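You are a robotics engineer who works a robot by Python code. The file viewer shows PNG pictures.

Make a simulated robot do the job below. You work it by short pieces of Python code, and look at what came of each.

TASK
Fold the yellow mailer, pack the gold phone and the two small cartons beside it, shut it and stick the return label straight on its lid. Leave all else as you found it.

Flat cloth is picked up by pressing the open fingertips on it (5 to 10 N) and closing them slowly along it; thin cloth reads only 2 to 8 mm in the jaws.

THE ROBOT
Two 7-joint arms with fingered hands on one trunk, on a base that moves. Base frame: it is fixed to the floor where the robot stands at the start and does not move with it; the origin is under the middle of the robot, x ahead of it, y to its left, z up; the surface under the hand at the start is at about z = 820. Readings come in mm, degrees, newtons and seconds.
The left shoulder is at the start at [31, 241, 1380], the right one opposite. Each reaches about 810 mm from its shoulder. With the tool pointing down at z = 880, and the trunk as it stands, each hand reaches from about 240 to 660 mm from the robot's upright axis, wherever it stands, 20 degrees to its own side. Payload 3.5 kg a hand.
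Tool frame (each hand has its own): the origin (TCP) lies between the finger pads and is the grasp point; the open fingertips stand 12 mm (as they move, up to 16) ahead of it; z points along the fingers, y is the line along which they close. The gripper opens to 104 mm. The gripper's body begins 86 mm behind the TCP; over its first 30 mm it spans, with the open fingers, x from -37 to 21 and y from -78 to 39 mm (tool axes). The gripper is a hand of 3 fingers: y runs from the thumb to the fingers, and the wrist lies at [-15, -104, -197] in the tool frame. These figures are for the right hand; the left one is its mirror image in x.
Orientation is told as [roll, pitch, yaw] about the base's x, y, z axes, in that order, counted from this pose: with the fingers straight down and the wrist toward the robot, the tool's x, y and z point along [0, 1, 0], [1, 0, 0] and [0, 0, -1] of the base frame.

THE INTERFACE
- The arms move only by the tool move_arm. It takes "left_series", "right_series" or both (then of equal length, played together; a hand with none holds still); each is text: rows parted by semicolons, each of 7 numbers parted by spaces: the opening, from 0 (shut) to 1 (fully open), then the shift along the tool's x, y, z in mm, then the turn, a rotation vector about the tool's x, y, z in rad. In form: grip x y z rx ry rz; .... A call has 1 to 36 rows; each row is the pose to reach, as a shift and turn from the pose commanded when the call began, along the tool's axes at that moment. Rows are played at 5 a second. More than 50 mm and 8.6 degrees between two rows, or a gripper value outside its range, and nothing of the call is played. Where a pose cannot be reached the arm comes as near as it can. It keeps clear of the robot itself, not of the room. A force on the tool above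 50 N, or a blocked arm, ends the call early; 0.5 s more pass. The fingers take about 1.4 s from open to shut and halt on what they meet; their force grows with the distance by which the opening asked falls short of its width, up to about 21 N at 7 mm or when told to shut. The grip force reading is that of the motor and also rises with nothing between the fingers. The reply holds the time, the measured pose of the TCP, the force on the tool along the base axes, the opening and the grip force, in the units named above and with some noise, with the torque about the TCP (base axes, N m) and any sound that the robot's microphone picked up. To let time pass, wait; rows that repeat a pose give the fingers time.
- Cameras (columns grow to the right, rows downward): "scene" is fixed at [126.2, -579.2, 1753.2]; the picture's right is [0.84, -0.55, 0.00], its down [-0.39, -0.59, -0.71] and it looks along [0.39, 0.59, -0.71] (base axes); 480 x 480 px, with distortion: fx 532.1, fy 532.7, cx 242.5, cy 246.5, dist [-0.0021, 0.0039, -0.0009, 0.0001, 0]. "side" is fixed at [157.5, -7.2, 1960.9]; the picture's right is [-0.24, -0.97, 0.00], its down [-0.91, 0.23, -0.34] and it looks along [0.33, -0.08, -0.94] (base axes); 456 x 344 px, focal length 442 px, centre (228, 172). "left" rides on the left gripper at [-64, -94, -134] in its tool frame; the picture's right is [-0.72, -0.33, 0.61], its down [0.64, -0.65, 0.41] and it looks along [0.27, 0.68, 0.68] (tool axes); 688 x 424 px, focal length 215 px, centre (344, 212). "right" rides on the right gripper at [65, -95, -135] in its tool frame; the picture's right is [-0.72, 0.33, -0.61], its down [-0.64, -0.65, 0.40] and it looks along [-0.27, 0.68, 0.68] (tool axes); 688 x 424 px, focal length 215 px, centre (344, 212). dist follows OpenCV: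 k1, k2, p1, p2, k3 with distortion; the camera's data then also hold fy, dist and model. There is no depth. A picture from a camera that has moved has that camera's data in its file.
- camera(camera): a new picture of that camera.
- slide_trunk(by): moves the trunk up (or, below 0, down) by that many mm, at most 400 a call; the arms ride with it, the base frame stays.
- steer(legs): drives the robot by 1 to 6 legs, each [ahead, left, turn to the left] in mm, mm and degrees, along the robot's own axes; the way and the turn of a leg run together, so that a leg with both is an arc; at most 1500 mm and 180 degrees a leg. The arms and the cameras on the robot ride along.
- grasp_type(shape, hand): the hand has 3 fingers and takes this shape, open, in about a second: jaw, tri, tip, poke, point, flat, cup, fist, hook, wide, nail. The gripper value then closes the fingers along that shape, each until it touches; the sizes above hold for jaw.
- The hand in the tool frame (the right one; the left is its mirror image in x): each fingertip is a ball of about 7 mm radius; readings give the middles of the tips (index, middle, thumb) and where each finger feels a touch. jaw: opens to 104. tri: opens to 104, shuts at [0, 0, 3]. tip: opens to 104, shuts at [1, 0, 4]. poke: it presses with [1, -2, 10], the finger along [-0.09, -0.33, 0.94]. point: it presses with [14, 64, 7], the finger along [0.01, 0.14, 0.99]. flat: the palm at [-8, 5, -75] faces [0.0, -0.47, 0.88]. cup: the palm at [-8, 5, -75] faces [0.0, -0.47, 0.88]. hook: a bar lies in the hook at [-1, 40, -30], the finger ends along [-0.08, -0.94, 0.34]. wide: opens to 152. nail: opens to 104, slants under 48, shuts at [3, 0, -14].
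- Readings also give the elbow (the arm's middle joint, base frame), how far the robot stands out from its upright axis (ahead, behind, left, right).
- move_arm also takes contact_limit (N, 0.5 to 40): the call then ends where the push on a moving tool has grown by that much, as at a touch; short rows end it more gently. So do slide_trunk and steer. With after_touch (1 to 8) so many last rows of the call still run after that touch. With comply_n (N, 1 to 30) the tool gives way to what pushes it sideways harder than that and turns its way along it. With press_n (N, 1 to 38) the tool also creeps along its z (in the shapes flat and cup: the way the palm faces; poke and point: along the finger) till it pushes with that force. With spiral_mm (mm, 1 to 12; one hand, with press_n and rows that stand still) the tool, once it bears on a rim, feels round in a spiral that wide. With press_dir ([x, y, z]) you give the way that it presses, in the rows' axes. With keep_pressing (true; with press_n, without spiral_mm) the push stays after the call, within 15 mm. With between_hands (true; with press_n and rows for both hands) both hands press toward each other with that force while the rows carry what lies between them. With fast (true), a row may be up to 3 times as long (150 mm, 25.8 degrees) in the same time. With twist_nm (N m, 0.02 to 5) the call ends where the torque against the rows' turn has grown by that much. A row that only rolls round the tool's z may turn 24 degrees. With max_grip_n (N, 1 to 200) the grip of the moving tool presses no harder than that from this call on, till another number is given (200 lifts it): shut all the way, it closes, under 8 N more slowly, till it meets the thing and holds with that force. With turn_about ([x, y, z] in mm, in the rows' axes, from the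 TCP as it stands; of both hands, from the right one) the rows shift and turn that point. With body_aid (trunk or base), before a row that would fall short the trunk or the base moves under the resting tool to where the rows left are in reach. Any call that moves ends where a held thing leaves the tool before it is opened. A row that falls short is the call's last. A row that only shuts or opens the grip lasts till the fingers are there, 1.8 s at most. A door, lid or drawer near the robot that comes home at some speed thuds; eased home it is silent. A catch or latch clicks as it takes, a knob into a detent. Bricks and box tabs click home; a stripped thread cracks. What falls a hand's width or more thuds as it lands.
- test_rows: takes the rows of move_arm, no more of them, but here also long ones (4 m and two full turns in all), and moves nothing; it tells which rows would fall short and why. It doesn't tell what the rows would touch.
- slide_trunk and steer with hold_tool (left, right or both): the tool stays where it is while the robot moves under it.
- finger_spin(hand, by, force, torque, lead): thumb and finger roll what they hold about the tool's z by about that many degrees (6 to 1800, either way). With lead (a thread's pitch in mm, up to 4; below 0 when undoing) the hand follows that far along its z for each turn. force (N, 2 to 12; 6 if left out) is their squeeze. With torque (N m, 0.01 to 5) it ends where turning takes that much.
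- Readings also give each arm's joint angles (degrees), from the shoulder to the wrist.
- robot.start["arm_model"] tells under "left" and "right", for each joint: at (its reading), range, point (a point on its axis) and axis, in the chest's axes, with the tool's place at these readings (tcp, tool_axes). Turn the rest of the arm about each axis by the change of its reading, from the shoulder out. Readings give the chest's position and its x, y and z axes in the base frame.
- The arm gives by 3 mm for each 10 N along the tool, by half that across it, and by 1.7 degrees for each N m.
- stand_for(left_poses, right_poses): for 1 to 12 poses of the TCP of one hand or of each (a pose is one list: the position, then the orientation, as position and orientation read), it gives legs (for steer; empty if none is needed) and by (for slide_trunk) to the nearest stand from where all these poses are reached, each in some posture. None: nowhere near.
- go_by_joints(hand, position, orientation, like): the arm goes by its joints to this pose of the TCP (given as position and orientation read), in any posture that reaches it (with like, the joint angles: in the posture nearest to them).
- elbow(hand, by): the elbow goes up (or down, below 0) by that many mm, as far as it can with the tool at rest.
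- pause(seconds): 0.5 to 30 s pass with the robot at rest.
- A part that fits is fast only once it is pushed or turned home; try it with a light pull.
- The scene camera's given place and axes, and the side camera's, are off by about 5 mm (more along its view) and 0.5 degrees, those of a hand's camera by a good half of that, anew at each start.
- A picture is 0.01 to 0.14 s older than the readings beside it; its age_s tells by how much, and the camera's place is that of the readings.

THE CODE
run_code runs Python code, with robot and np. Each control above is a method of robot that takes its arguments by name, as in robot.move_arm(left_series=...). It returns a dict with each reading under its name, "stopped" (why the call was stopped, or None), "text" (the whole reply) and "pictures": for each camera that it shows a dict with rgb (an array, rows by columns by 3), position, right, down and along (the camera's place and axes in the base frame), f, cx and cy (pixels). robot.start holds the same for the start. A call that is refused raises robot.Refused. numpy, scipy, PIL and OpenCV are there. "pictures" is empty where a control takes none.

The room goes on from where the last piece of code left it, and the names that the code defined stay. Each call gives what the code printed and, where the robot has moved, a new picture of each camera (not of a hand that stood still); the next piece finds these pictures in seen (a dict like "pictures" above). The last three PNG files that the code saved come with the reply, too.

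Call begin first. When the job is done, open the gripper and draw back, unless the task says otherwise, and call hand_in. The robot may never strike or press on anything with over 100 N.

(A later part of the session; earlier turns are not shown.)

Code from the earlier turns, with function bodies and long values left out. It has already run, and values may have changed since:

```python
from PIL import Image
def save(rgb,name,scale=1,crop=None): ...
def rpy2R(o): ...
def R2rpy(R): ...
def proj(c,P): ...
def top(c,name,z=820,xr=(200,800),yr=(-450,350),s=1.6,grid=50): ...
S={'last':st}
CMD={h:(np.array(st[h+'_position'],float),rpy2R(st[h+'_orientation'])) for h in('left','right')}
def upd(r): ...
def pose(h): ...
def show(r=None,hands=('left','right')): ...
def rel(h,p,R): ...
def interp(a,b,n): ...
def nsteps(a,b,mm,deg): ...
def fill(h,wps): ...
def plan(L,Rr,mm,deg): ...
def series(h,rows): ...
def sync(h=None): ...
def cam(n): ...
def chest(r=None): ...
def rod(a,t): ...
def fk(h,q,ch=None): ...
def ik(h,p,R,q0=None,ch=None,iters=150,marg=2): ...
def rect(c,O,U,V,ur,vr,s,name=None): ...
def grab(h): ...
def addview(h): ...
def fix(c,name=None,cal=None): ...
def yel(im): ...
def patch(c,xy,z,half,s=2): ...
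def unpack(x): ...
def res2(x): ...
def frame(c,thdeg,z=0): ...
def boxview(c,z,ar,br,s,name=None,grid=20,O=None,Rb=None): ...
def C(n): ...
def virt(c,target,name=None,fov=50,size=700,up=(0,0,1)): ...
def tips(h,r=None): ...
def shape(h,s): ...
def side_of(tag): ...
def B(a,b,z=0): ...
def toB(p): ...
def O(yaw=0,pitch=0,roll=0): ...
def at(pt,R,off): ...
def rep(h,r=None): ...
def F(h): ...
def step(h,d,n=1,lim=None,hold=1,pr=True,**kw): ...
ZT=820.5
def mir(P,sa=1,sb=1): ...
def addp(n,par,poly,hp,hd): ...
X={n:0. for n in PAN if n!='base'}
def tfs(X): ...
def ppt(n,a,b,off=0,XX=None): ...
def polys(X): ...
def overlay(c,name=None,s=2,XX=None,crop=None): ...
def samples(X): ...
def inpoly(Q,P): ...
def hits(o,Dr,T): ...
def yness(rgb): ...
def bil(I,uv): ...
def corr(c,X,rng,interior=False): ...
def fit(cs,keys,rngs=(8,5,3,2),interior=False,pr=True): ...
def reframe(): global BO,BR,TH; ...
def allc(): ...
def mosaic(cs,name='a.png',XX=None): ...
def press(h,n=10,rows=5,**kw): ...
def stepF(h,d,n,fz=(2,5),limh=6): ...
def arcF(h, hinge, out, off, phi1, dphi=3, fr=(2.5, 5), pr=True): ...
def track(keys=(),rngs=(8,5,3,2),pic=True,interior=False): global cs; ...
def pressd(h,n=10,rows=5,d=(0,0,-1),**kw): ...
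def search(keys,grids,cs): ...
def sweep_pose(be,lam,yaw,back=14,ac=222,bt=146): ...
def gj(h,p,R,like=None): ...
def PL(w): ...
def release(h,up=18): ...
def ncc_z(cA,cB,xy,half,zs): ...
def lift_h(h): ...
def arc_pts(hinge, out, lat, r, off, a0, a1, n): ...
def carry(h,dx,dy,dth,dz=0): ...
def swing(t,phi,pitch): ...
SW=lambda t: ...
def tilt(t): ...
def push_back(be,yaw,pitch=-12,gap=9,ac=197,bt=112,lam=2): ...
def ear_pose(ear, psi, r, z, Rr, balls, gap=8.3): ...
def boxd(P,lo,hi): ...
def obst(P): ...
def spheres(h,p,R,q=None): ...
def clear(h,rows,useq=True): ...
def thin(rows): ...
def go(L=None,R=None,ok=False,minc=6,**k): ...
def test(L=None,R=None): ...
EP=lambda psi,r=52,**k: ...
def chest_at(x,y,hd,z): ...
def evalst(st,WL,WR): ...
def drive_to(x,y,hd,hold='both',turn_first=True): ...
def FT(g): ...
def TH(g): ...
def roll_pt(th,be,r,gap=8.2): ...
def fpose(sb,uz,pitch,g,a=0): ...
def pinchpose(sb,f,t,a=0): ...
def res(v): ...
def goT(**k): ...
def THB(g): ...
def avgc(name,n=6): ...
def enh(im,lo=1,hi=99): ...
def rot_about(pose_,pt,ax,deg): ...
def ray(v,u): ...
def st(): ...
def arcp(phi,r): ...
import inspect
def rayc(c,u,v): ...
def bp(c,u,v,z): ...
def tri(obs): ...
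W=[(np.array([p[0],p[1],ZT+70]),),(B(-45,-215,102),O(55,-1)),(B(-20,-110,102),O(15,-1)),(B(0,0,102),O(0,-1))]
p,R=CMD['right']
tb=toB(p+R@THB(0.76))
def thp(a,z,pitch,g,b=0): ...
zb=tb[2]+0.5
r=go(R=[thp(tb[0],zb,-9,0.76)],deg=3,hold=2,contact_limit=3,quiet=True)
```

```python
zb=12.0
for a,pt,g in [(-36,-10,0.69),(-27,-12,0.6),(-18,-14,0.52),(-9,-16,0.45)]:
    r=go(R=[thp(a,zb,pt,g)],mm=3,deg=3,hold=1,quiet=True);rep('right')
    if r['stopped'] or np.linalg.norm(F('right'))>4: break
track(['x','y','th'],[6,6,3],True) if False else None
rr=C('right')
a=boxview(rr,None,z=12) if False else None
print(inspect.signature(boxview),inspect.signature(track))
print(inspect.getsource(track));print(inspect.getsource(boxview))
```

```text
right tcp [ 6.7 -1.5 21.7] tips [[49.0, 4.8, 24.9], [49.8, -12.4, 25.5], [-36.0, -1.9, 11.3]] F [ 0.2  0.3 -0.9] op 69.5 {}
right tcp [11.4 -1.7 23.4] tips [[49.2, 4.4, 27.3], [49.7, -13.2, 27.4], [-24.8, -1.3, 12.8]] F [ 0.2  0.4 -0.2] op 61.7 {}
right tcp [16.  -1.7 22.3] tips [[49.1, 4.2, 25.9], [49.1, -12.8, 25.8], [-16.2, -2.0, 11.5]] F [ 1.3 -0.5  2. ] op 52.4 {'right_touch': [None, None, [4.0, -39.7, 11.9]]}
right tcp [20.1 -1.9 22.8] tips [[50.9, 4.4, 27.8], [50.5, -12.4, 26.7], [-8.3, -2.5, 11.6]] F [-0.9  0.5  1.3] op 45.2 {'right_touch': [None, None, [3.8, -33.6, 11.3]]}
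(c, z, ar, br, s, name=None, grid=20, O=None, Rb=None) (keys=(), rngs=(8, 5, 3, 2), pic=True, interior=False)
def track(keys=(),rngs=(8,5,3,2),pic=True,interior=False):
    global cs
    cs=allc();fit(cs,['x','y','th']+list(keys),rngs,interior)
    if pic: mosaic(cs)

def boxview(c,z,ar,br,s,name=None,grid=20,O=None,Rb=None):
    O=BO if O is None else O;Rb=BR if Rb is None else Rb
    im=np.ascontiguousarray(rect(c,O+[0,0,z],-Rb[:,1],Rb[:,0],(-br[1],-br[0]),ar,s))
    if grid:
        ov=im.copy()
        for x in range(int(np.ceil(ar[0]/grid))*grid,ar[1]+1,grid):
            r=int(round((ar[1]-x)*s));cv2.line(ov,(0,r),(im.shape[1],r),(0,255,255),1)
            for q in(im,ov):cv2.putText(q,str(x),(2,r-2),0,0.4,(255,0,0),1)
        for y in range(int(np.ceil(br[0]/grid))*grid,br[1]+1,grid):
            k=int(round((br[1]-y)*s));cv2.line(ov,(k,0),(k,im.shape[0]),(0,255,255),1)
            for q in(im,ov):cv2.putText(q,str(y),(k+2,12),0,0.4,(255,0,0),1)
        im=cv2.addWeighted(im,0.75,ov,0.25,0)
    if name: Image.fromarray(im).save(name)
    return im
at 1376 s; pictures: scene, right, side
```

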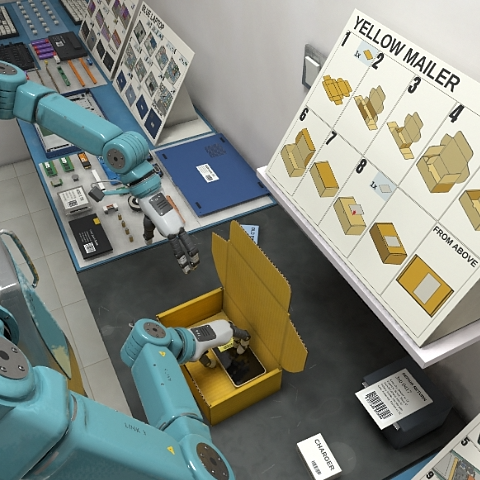

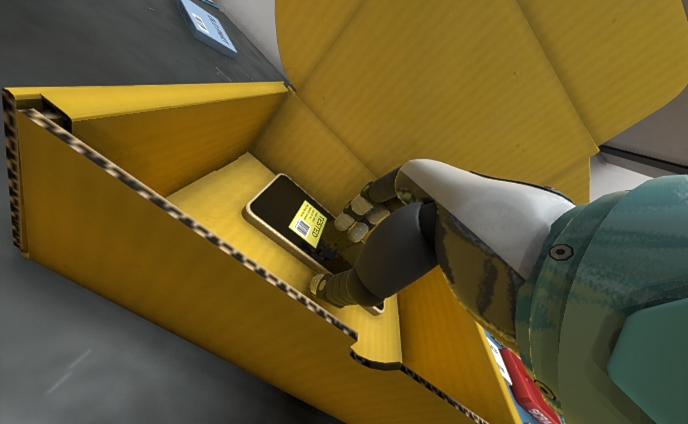

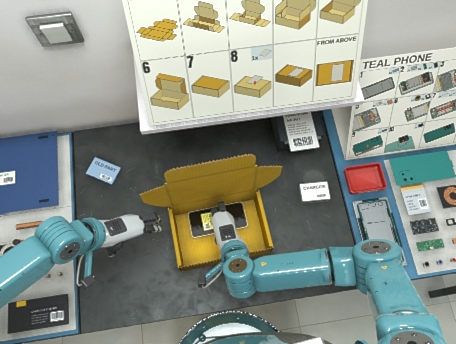

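```python
r=go(R=[thp(-14,22,-12,0.45),(B(5,0,70),O(0,-4)),(B(-10,-10,125),O(0,0)),(B(-20,-150,125),O(45,0),0.8)],mm=15,hold=1)
X['x']+=5
track(['front','back','lid'],(8,5,3,2))
print(X)
```

```text
t 1381.7 stopped None
  right [368.7, -207.8, 945.3] [-0.2, 0.1, 42.2] F [0.0, 0.4, 0.2] op 83.2 gf 0.2
fit {'x': 402.3, 'y': -56.5, 'th': -2.2, 'front': 87.7, 'back': 87.7, 'lid': -1.7} [265, 226, 140, 185] med 0.36
{'front': 87.66394518353064, 'back': 87.67632438502974, 'lid': -1.72737939166278, 'tuck': -1.5094367726033622, 'dustL': -0.5200508688049921, 'eFL': 90, 'eBL': 90, 'sideL': 86.72496600623283, 'stripL': 90, 'inL': 90, 'dustR': 0, 'eFR': 90, 'eBR': 90, 'sideR': 90.05639172050488, 'stripR': 90, 'inR': 90, 'x': 402.28741099367824, 'y': -56.512445891216714, 'th': -2.1735353029427076, 'z': 0, 'rx': 0, 'ry': 0}
at 1384 s; pictures: scene, right, side, a.png
```

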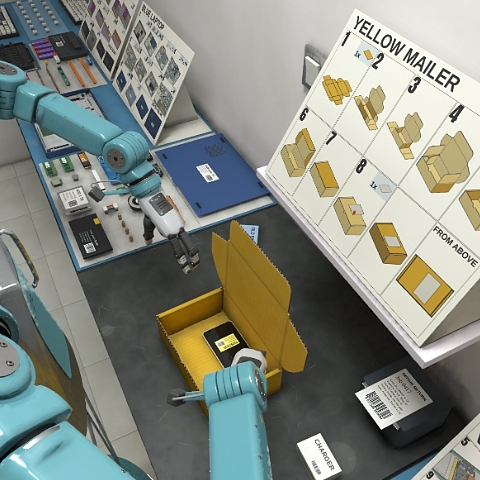

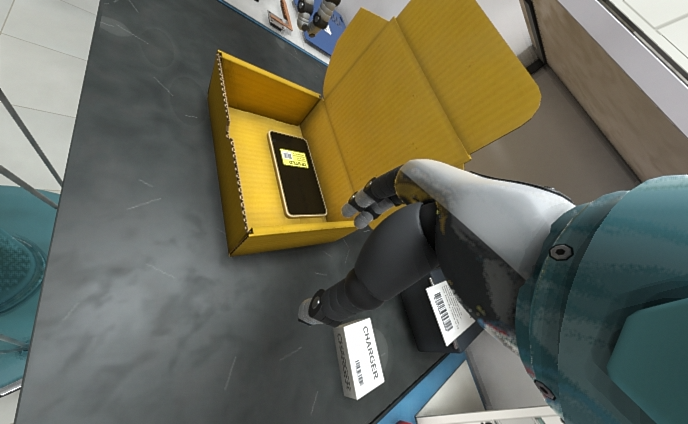

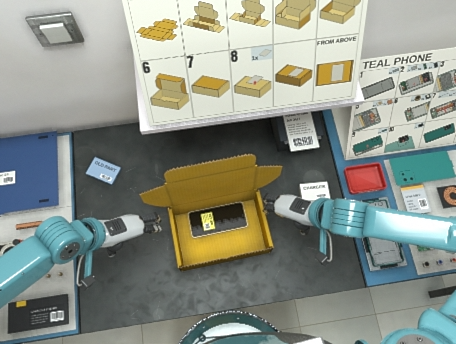

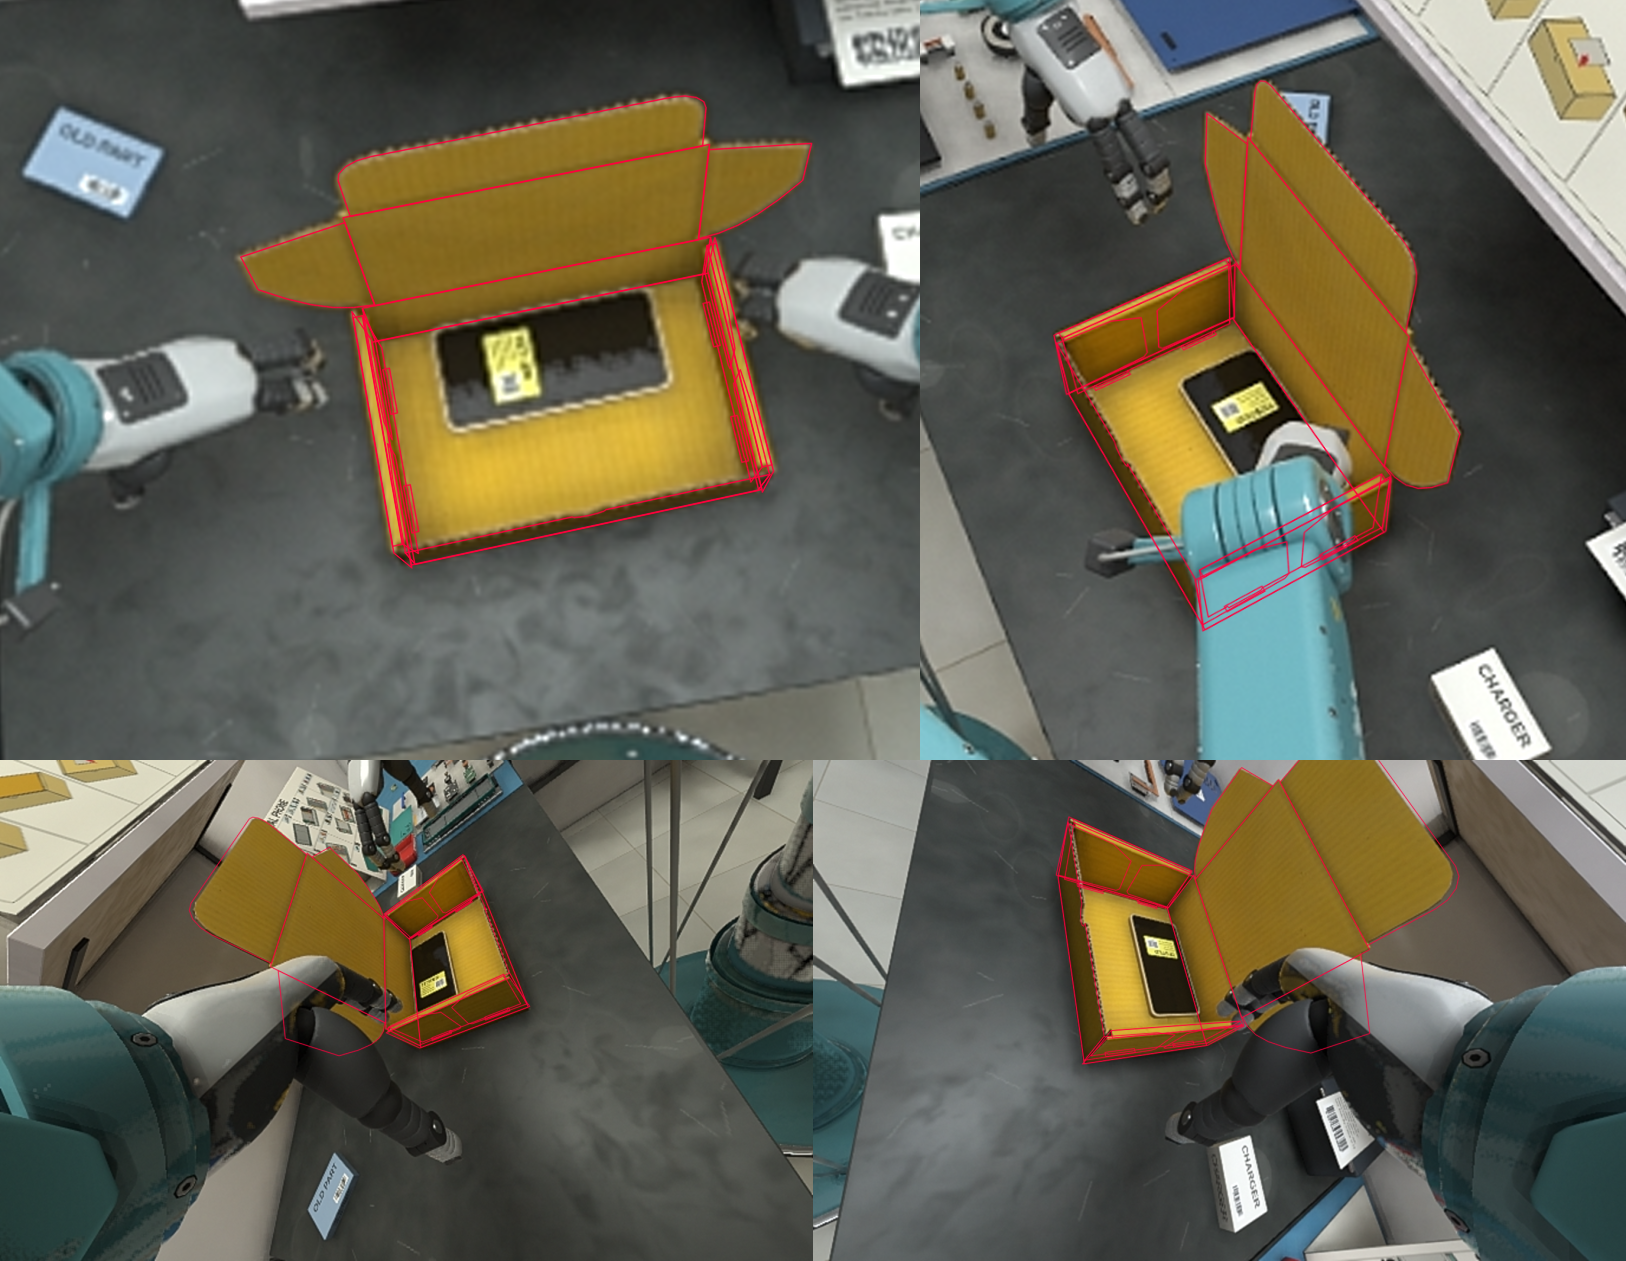

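```python
reframe()
sd=avgc('side',4);ll=avgc('left',4);rr=avgc('right',2)
a=boxview(sd,11.5,(-90,90),(-125,125),3);b=boxview(rr,11.5,(-90,90),(-125,125),3)
Image.fromarray(np.hstack([a,b])).save('a.png')
ims=[]
for z in(10,14):
    ims.append(np.hstack([top(c,None,z=ZT+z,xr=(560,680),yr=(160,280),s=4,grid=20) for c in(sd,ll)]))
Image.fromarray(np.vstack(ims)).save('b.png')
```

```text
at 1392 s; pictures: a.png, b.png
```

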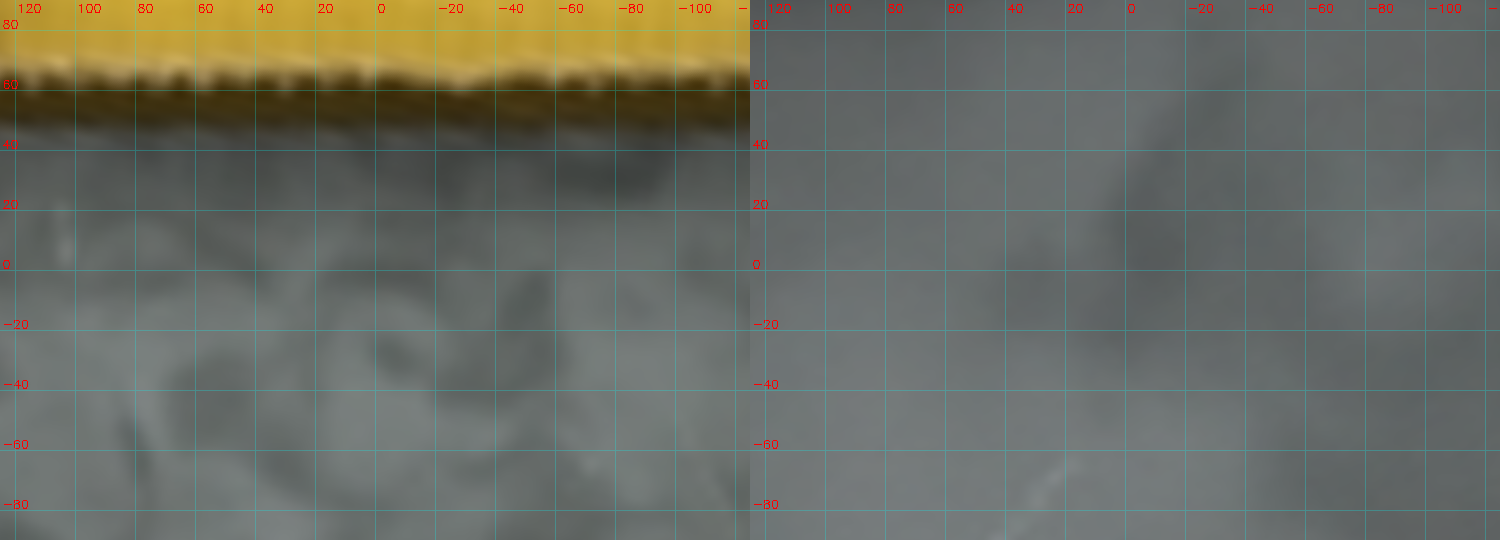

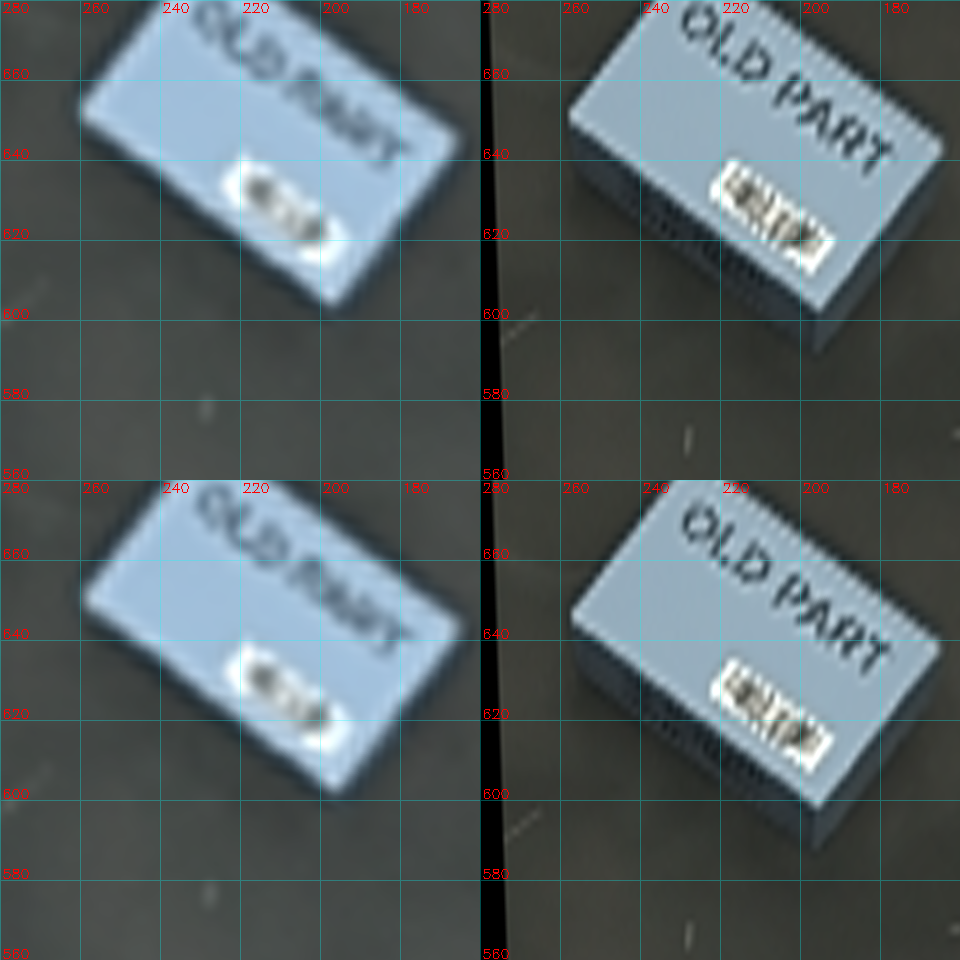

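```python
a=boxview(sd,ZT+11.5,(-90,90),(-125,125),3);b=boxview(rr,ZT+11.5,(-90,90),(-125,125),3)
Image.fromarray(np.hstack([a,b])).save('a.png')
OP=np.array([647.5,212,ZT])
def OW(yaw,pitch=0,roll=0): return O(yaw-TH,pitch,roll)
for yw in(-37.3,52.7,-127.3):
    print(yw)
    test(L=[(np.array([520,215,ZT+120]),OW((yw-72)/2)),(OP+[0,0,80],OW(yw)),(OP+[0,0,11],)])
```

```text
-37.3
left clearance (54.5, 'table', 'palm', 9)
['left hand would fall short: row 3 (row 3: the arm is stretched; short by 50.0 mm and 0.0 degrees; the last pose is in reach with the trunk moved by -150.0 mm; with body_aid the robot looks for a place from which the rows are in reach)']
52.7
left clearance (-2.8, 'shelf', 'fore', 12)
['left hand would fall short: row 3 (row 3: the arm is stretched; short by 59.0 mm and 0.0 degrees; the last pose is in reach with the trunk moved by -150.0 mm; with body_aid the robot looks for a place from which the rows are in reach)']
-127.3
left clearance (22.0, 'wall', 'wrist', 7)
['left hand would fall short: row 2, 3 (row 2: the arm is stretched; short by 106.0 mm and 22.0 degrees; the last pose is in reach with the trunk moved by -350.0 mm; with body_aid the robot looks for a place from which the rows are in reach)']
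at 1395 s; pictures: scene, side, a.png
```

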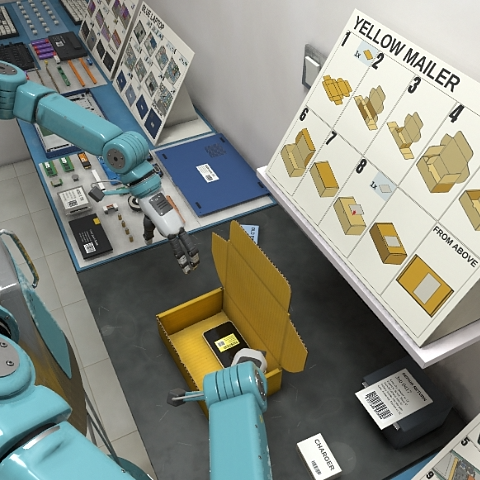

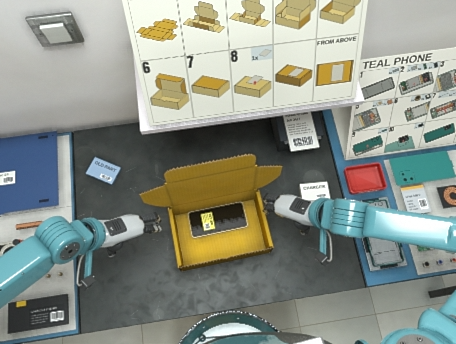

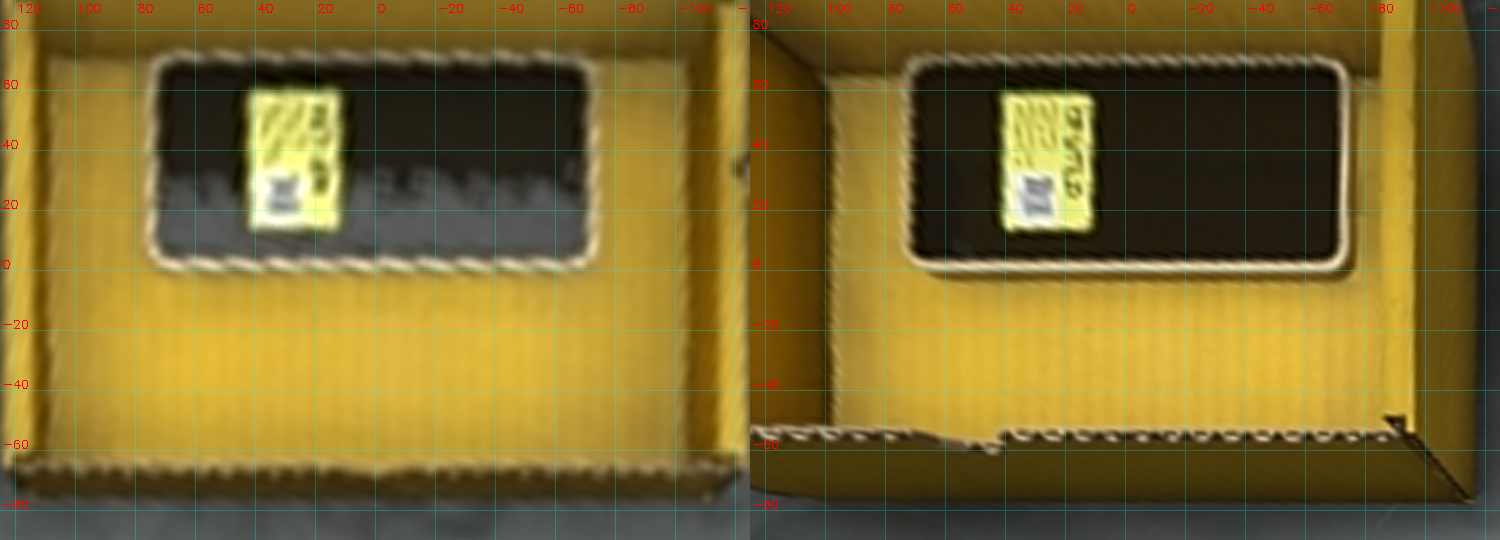

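```python
WL=[(np.array([520,215,ZT+120]),OW(-45)),(OP+[0,0,80],OW(-37.3)),(OP+[0,0,11],OW(-37.3))]
print(robot.stand_for(left_poses=[list(map(float,w[0]))+list(map(float,R2rpy(w[1]))) for w in WL])['text'].split('\n')[-3:])
```

```text
['legs: []', 'by: -300.0']
at 1397 s; pictures: scene, side
```

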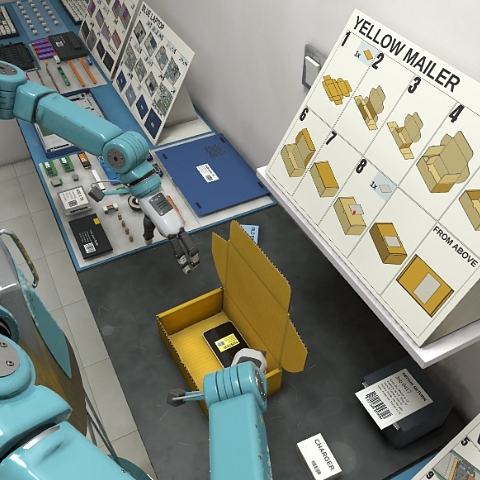

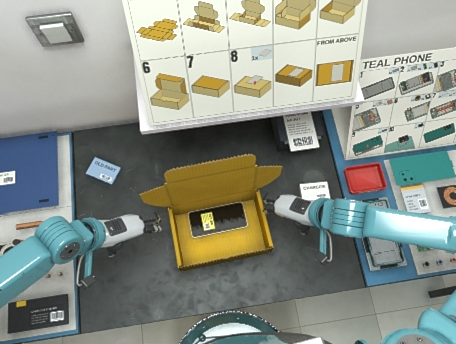

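```python
x0,y0,h0=S['last']['robot x, y, heading'];z0=chest()[0][2]
WR=[CMD['right']]
for st in [(x0,y0,-15,z0),(x0,y0,-20,z0),(x0,y0,-25,z0),(x0+20,y0,-20,z0),(x0,y0,-20,z0-50)]:
    print(st,evalst(st,[CMD['left']]+WL,WR))
```

```text
(5.3, 3.8, -15, np.float64(1317.4)) [[(0, 20, 3, 123), (0, 40, 3, 103), (0, 61, 3, 63), (0, 44, 3, 46)], [(0, 31, 3, 112)]]
(5.3, 3.8, -20, np.float64(1317.4)) [[(0, 17, 3, 126), (0, 36, 3, 107), (0, 68, 3, 70), (0, 53, 3, 55)], [(0, 36, 3, 107)]]
(5.3, 3.8, -25, np.float64(1317.4)) [[(0, 14, 3, 129), (0, 33, 3, 110), (0, 68, 3, 75), (0, 59, 3, 61)], [(0, 41, 3, 102)]]
(25.3, 3.8, -20, np.float64(1317.4)) [[(0, 13, 3, 130), (0, 32, 3, 111), (0, 66, 3, 77), (0, 61, 3, 63)], [(0, 31, 3, 112)]]
(5.3, 3.8, -20, np.float64(1267.4)) [[(0, 12, 3, 131), (0, 31, 3, 112), (0, 61, 5, 77), (0, 64, 3, 66)], [(0, 31, 3, 112)]]
at 1397 s; pictures: none, as the robot has not moved
```

```python
r=drive_to(x0,y0,-20,hold='both');sync()
W=[(np.array([500,200,ZT+130]),OW(-45),0.66),(OP+[0,0,80],OW(-37.3,-1)),(OP+[0,0,35],)]
test(L=W+[(OP+[0,0,10],)])
r=go(L=W,hold=2);print(tips('left'),r['left_joint angles'],r['left_elbow'])
ll=avgc('left',3)
ims=[top(ll,None,z=ZT+z,xr=(590,710),yr=(150,280),s=4,grid=20) for z in(9,11)]
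Image.fromarray(np.hstack(ims)).save('b.png')
```

```text
None [2.5, -1.0, -20.2] [23.5, -7.1, 1316.9] []
left [61.4, 83.1, -91.8, 127.1, 69.5, -29.5, -5.9] [275.9, 469.9, 1278.5]
right [64.1, 40.8, -87.5, 108.4, 57.7, -45.1, 10.2] [100.5, -478.5, 1199.1]
left clearance (53.8, 'table', 'palm', 9)
['every row is in reach']
  !! left off by 3.5 mm 0.1 deg [-1.8  1.3  2.7]
t 1407.4 stopped None
  left [645.7, 213.3, 858.2] [0.0, -0.9, -37.3] F [-0.9, -1.1, 0.2] op 71.8 gf 0.0
[[674.3 182.9 854.8]
 [684.4 197.7 854.9]
 [612.2 239.1 854.2]] [56.5, 56.2, -84.9, 63.7, 97.2, -21.1, -20.4] [348.8, 378.7, 1203.0]
at 1407 s; pictures: scene, left, side, b.png
```

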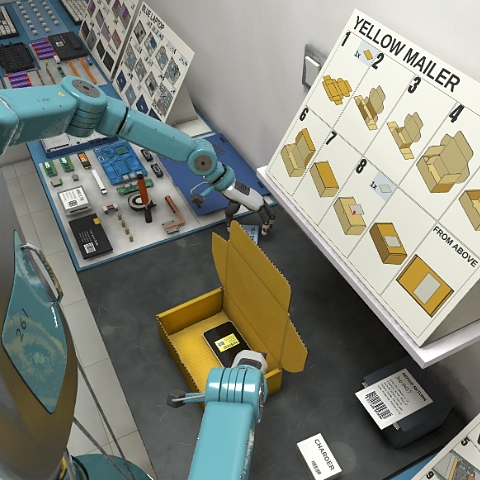

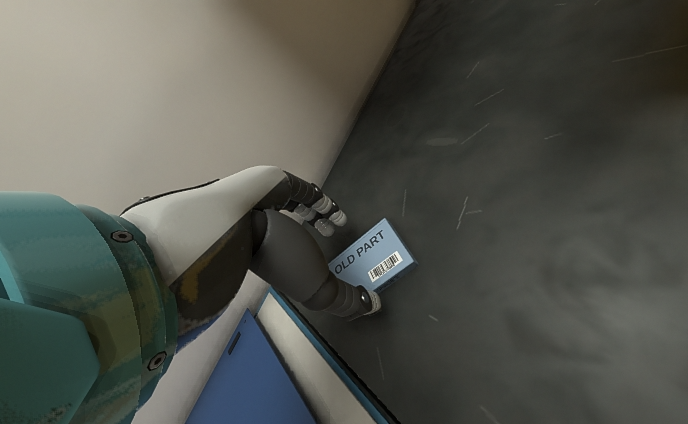

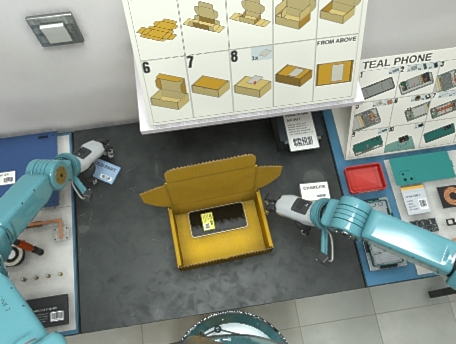

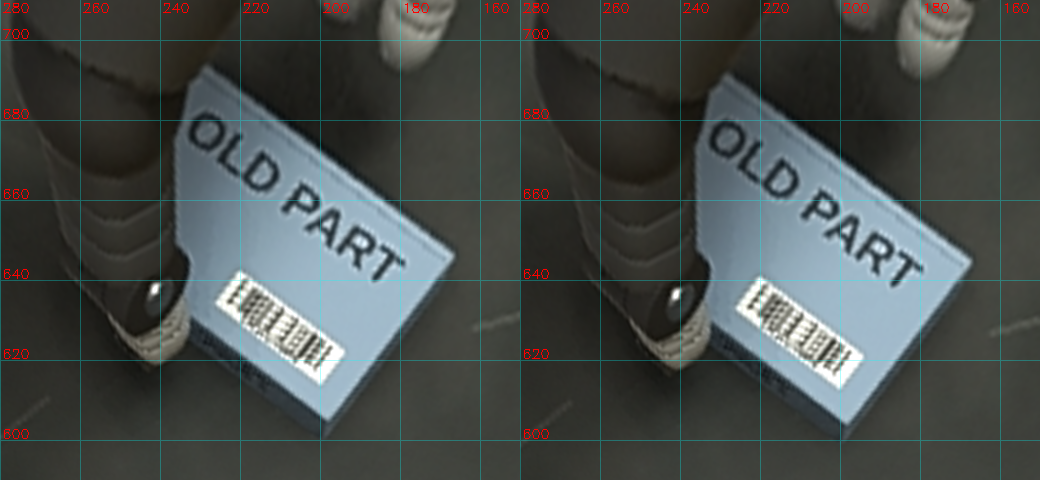

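```python
OP=np.array([649.5,212.5,ZT])
r=go(L=[(OP+[0,0,18],)],mm=6,quiet=True)
r=go(L=[(OP+[0,0,4],)],mm=1.5,contact_limit=2.5,quiet=True);print(tips('left'))
r=go(L=[(None,)],hold=3,press_n=1.5,quiet=True);print(tips('left'),r['left_mean force'])
r=go(L=[(None,None,0.5),(None,None,0.3)],hold=5,max_grip_n=8);rep('left')
r=go(L=[(CMD['left'][0]+[0,0,15],)],mm=3,hold=3);rep('left')
```

```text
t 1410.5 stopped stopped in row 7 (left hand): the force on the tool changed by as much as was asked; the commanded pose now lies on the row's line, as far along as the tool got
  left [648.0, 213.4, 831.8] [0.0, -0.9, -37.3] F [0.4, 0.3, 0.7] op 67.3 gf 0.1
  >> ["stopped in row 7 (left hand): the force on the tool changed by as much as was asked; the commanded pose now lies on the row's line, as far along as the tool got"]
[[676.6 183.  828.4]
 [686.7 197.8 828.5]
 [614.5 239.2 827.8]]
[[676.9 183.2 828.1]
 [687.  197.9 828.2]
 [614.8 239.3 827.6]] [0.24, -0.02, 2.01]
t 1414.5 stopped None
  left [647.3, 214.0, 832.2] [0.0, -0.8, -37.3] F [-0.3, 0.3, 2.8] op 46.7 gf 8.4
left tcp [234.6 279.6  11.7] tips [[254.6, 257.9, 7.6], [264.9, 271.2, 7.9], [207.4, 298.4, 8.8]] F [-0.3  0.3  2.8] op 46.7 {'left_mean force': [-0.97, 0.52, 3.54], 'left_touch': [[-5.6, 24.1, 3.8], [11.2, 23.4, 3.2], [-0.7, -31.4, 6.1]]}
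t 1416.2 stopped None
  left [648.5, 212.3, 846.0] [0.0, -1.0, -37.3] F [0.3, -0.4, 0.4] op 46.7 gf 8.4
left tcp [235.8 278.   25.5] tips [[255.9, 256.3, 21.5], [266.2, 269.6, 21.8], [208.6, 296.7, 22.5]] F [ 0.3 -0.4  0.4] op 46.7 {'left_mean force': [-0.27, 0.16, -0.03], 'left_touch': [[-6.4, 23.8, 3.7], [11.1, 23.7, 2.4], [-0.1, -27.9, 2.5]]}
at 1416 s; pictures: scene, left, side
```

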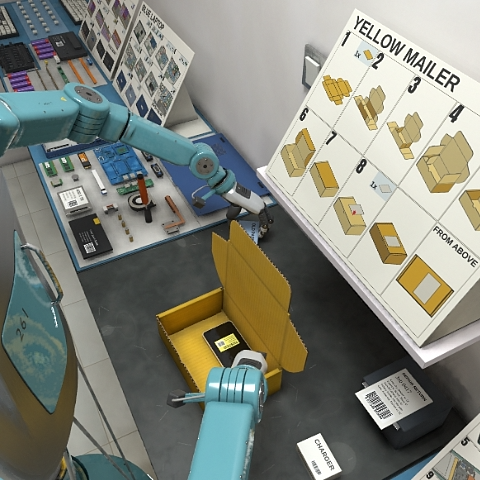

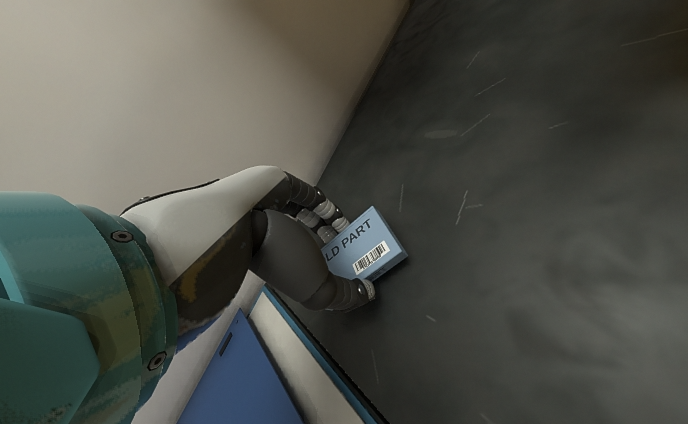

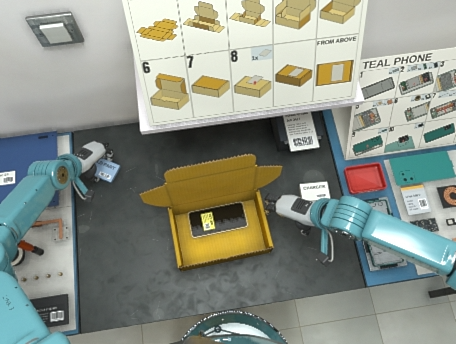

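```python
Q=np.array([410,175,ZT])
W=[(OP+[-30,0,50],),(np.array([500,205,ZT+50]),OW(-20,-1)),(Q+[0,0,40],OW(5,-1)),(Q+[0,0,18],)]
test(L=W+[(Q+[0,0,60],),(Q+[0,0,60],OW(-85,-1)),(Q+[0,0,10],)])
r=go(L=W,mm=20,quiet=True)
r=go(L=[(Q+[0,0,6],)],mm=1.5,contact_limit=2.5,quiet=True);rep('left')
r=go(L=[(None,None,0.7)],hold=2,quiet=True)
r=go(L=[(Q+[0,0,45],),(Q+[0,0,45],OW(-85,-1),0.93)],hold=2)
ll=avgc('left',3)
top(ll,'b.png',z=ZT+10,xr=(360,460),yr=(110,240),s=5,grid=10);print(tips('left'))
```

```text
left clearance (53.8, 'table', 'palm', 17)
['every row is in reach']
  !! left off by 3.4 mm 0.1 deg [-1.5 -1.3 -2.7]
t 1421.4 stopped stopped in row 6 (left hand): the force on the tool changed by as much as was asked; the commanded pose now lies on the row's line, as far along as the tool got
  left [409.4, 173.9, 832.8] [-0.1, -1.0, 4.9] F [-0.2, 0.4, 0.3] op 46.7 gf 8.3
  >> ["stopped in row 6 (left hand): the force on the tool changed by as much as was asked; the commanded pose now lies on the row's line, as far along as the tool got"]
left tcp [ -1.6 230.5  12.3] tips [[27.8, 227.9, 8.3], [26.5, 244.7, 8.6], [-34.4, 226.1, 9.3]] F [-0.2  0.4  0.3] op 46.7 {'left_touch': [[-6.6, 24.0, 3.7], [10.9, 24.3, 2.7], [0.1, -28.8, 3.0]]}
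t 1427.1 stopped None
  left [410.3, 174.9, 864.1] [0.1, -0.8, -84.8] F [0.1, -0.9, 0.0] op 96.6 gf 0.0
[[409.4 119.5 860.4]
 [426.3 120.8 861.2]
 [405.5 230.7 860.6]]
at 1427 s; pictures: scene, left, side, b.png
```

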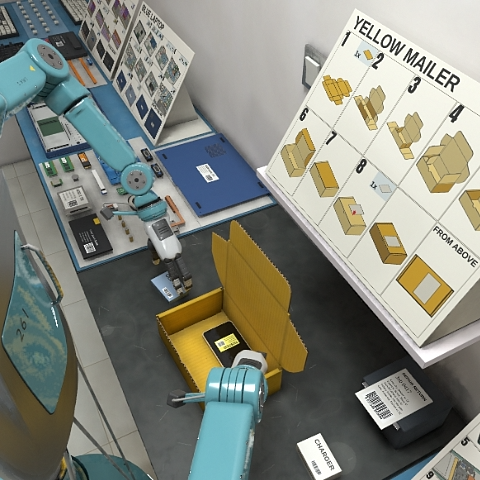

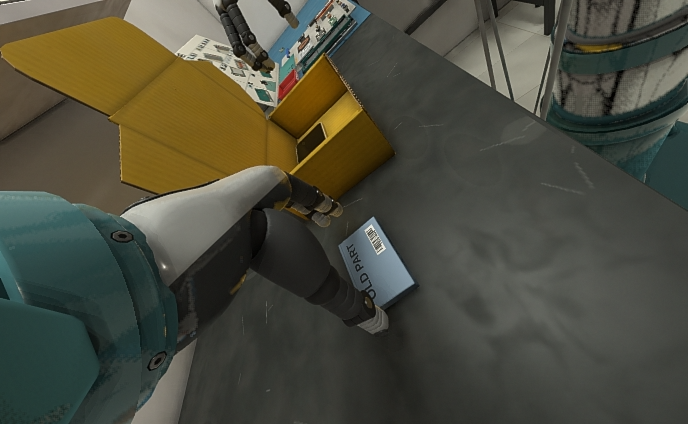

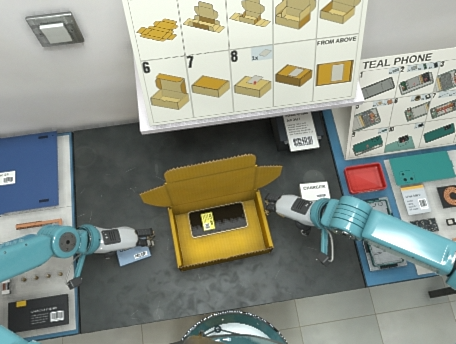

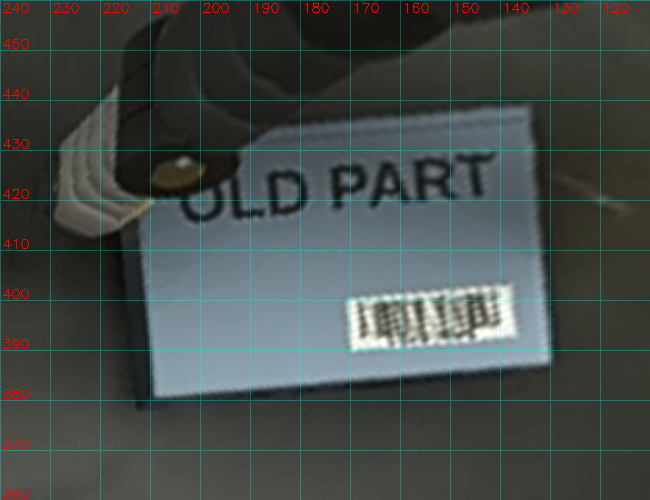

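```python
Q=np.array([409.5,172,ZT])
r=go(L=[(Q+[0,0,18],None,0.9)],mm=8,quiet=True)
r=go(L=[(Q+[0,0,4],)],mm=1.5,contact_limit=2.5,quiet=True);print(tips('left'))
r=go(L=[(None,)],hold=3,press_n=1.5,quiet=True);print(tips('left'),r['left_mean force'])
r=go(L=[(None,None,0.78),(None,None,0.55)],hold=5,max_grip_n=8);rep('left')
r=go(L=[(CMD['left'][0]+[0,0,15],)],mm=3,hold=3);rep('left')
if r['left_opening']>70 and r['left_finger_force']>5:
    r=go(L=[(Q+[0,0,110],)],R=[(B(-30,-230,120),O(70,0))],mm=20,quiet=True)
    r=drive_to(x0,y0,0,hold='both');sync()
```

```text
t 1430.1 stopped stopped in row 7 (left hand): the force on the tool changed by as much as was asked; the commanded pose now lies on the row's line, as far along as the tool got
  left [410.0, 171.8, 829.6] [0.2, -0.8, -84.7] F [0.0, -0.1, 0.7] op 92.3 gf 0.0
  >> ["stopped in row 7 (left hand): the force on the tool changed by as much as was asked; the commanded pose now lies on the row's line, as far along as the tool got"]
[[409.1 117.5 826.6]
 [426.7 118.6 826.6]
 [404.7 226.1 825.9]]
[[409.  117.4 826.7]
 [426.6 118.4 826.7]
 [404.8 226.  825.8]] [-0.21, 0.32, 1.65]
  !! left off by 3.5 mm 0.2 deg [1.4 0.1 3.2]
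t 1433.0 stopped None
  left [411.4, 171.8, 832.8] [0.2, -0.7, -84.7] F [-0.2, 0.6, 5.3] op 77.3 gf 7.5
left tcp [  0.4 228.5  12.3] tips [[1.0, 184.4, 9.8], [17.0, 185.1, 8.3], [-4.8, 274.2, 8.8]] F [-0.2  0.6  5.3] op 77.3 {'left_mean force': [-0.49, 0.47, 4.56], 'left_touch': [[-6.4, 38.8, 4.0], [9.7, 41.4, 7.7], [-2.0, -44.8, 5.5]]}
t 1434.7 stopped None
  left [410.4, 171.6, 845.5] [0.2, -0.8, -84.7] F [0.4, -0.4, -0.2] op 77.5 gf 8.0
left tcp [ -0.5 228.3  25. ] tips [[0.0, 184.1, 22.6], [16.1, 184.9, 21.1], [-5.8, 273.9, 21.5]] F [ 0.4 -0.4 -0.2] op 77.5 {'left_mean force': [0.01, 0.06, 0.07], 'left_touch': [[-5.7, 39.1, 4.2], [11.4, 38.8, 3.5], [0.3, -39.6, 2.0]]}
None [4.9, 5.8, 0.6] [24.8, 5.1, 1317.1] []
left [77.9, 50.6, -106.1, 99.5, 107.7, -35.8, -54.0] [244.3, 460.9, 1251.5]
right [55.8, 77.1, -83.7, 111.5, 99.9, -35.7, -49.0] [127.7, -522.8, 1262.2]
at 1440 s; pictures: scene, right, left, side
```

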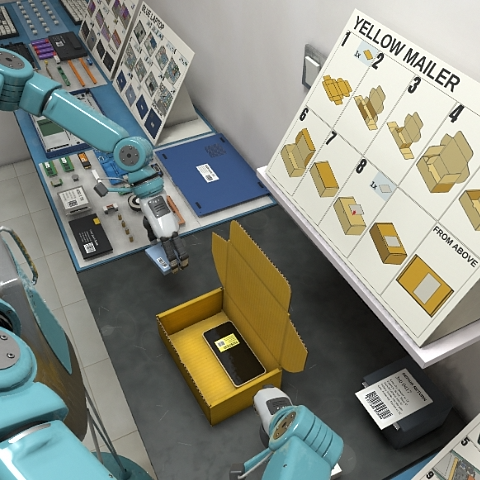

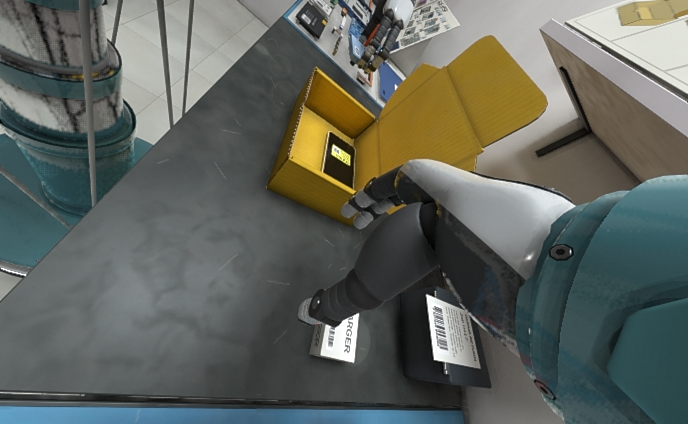

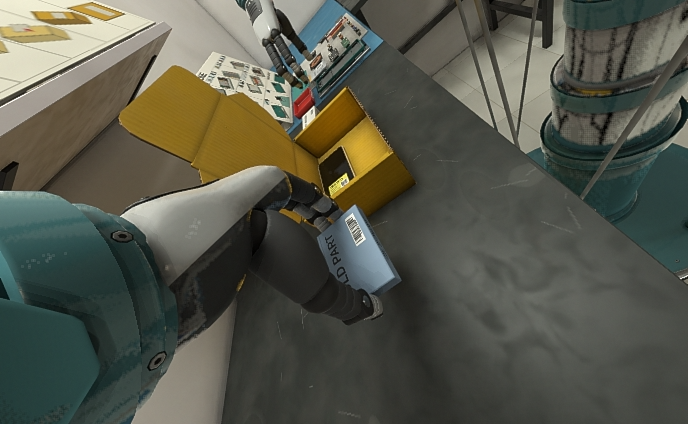

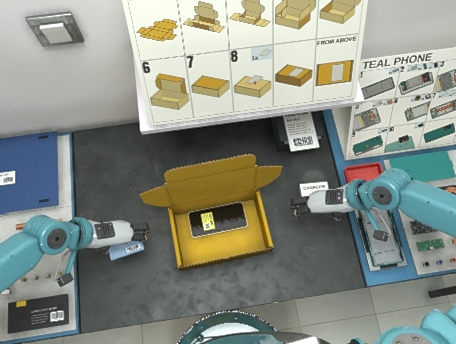

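```python
W=[(B(-28,40,110),O(-90,-1))]
test(L=W+[(B(-28,40,14),)])
r=go(L=W,mm=20,hold=1);rep('left')
r=go(L=[(B(-28,40,40),)],mm=8,contact_limit=2.5);rep('left')
ll=avgc('left',2);sd=avgc('side',2)
zc=pose('left')[0][2]-1.5
a=boxview(ll,zc,(-90,90),(-125,125),3);b=boxview(sd,zc,(-90,90),(-125,125),3)
Image.fromarray(np.hstack([a,b])).save('a.png')
```

```text
left clearance (57.8, 'table', 'palm', 7)
['every row is in reach']
t 1442.9 stopped None
  left [376.1, -15.3, 930.8] [0.4, -1.1, -92.1] F [0.1, -0.2, -0.3] op 75.4 gf 7.8
left tcp [-27.7  40.2 110.3] tips [[-32.9, -3.7, 108.1], [-16.8, -5.0, 106.6], [-27.1, 86.1, 106.5]] F [ 0.1 -0.2 -0.3] op 75.4 {'left_touch': [[-6.1, 39.5, 3.8], [10.5, 38.8, 3.1], [-0.3, -40.1, 3.7]]}
t 1446.1 stopped None
  left [377.9, -16.1, 861.6] [0.4, -1.1, -92.1] F [-0.2, -0.3, 0.7] op 75.4 gf 8.0
left tcp [-25.9  39.5  41.1] tips [[-31.0, -4.4, 38.9], [-15.0, -5.7, 37.4], [-25.2, 85.4, 37.3]] F [-0.2 -0.3  0.7] op 75.4 {'left_touch': [[-5.5, 39.6, 4.0], [10.7, 39.0, 4.4], [-0.3, -39.9, 2.4]]}
at 1446 s; pictures: scene, left, side, a.png
```

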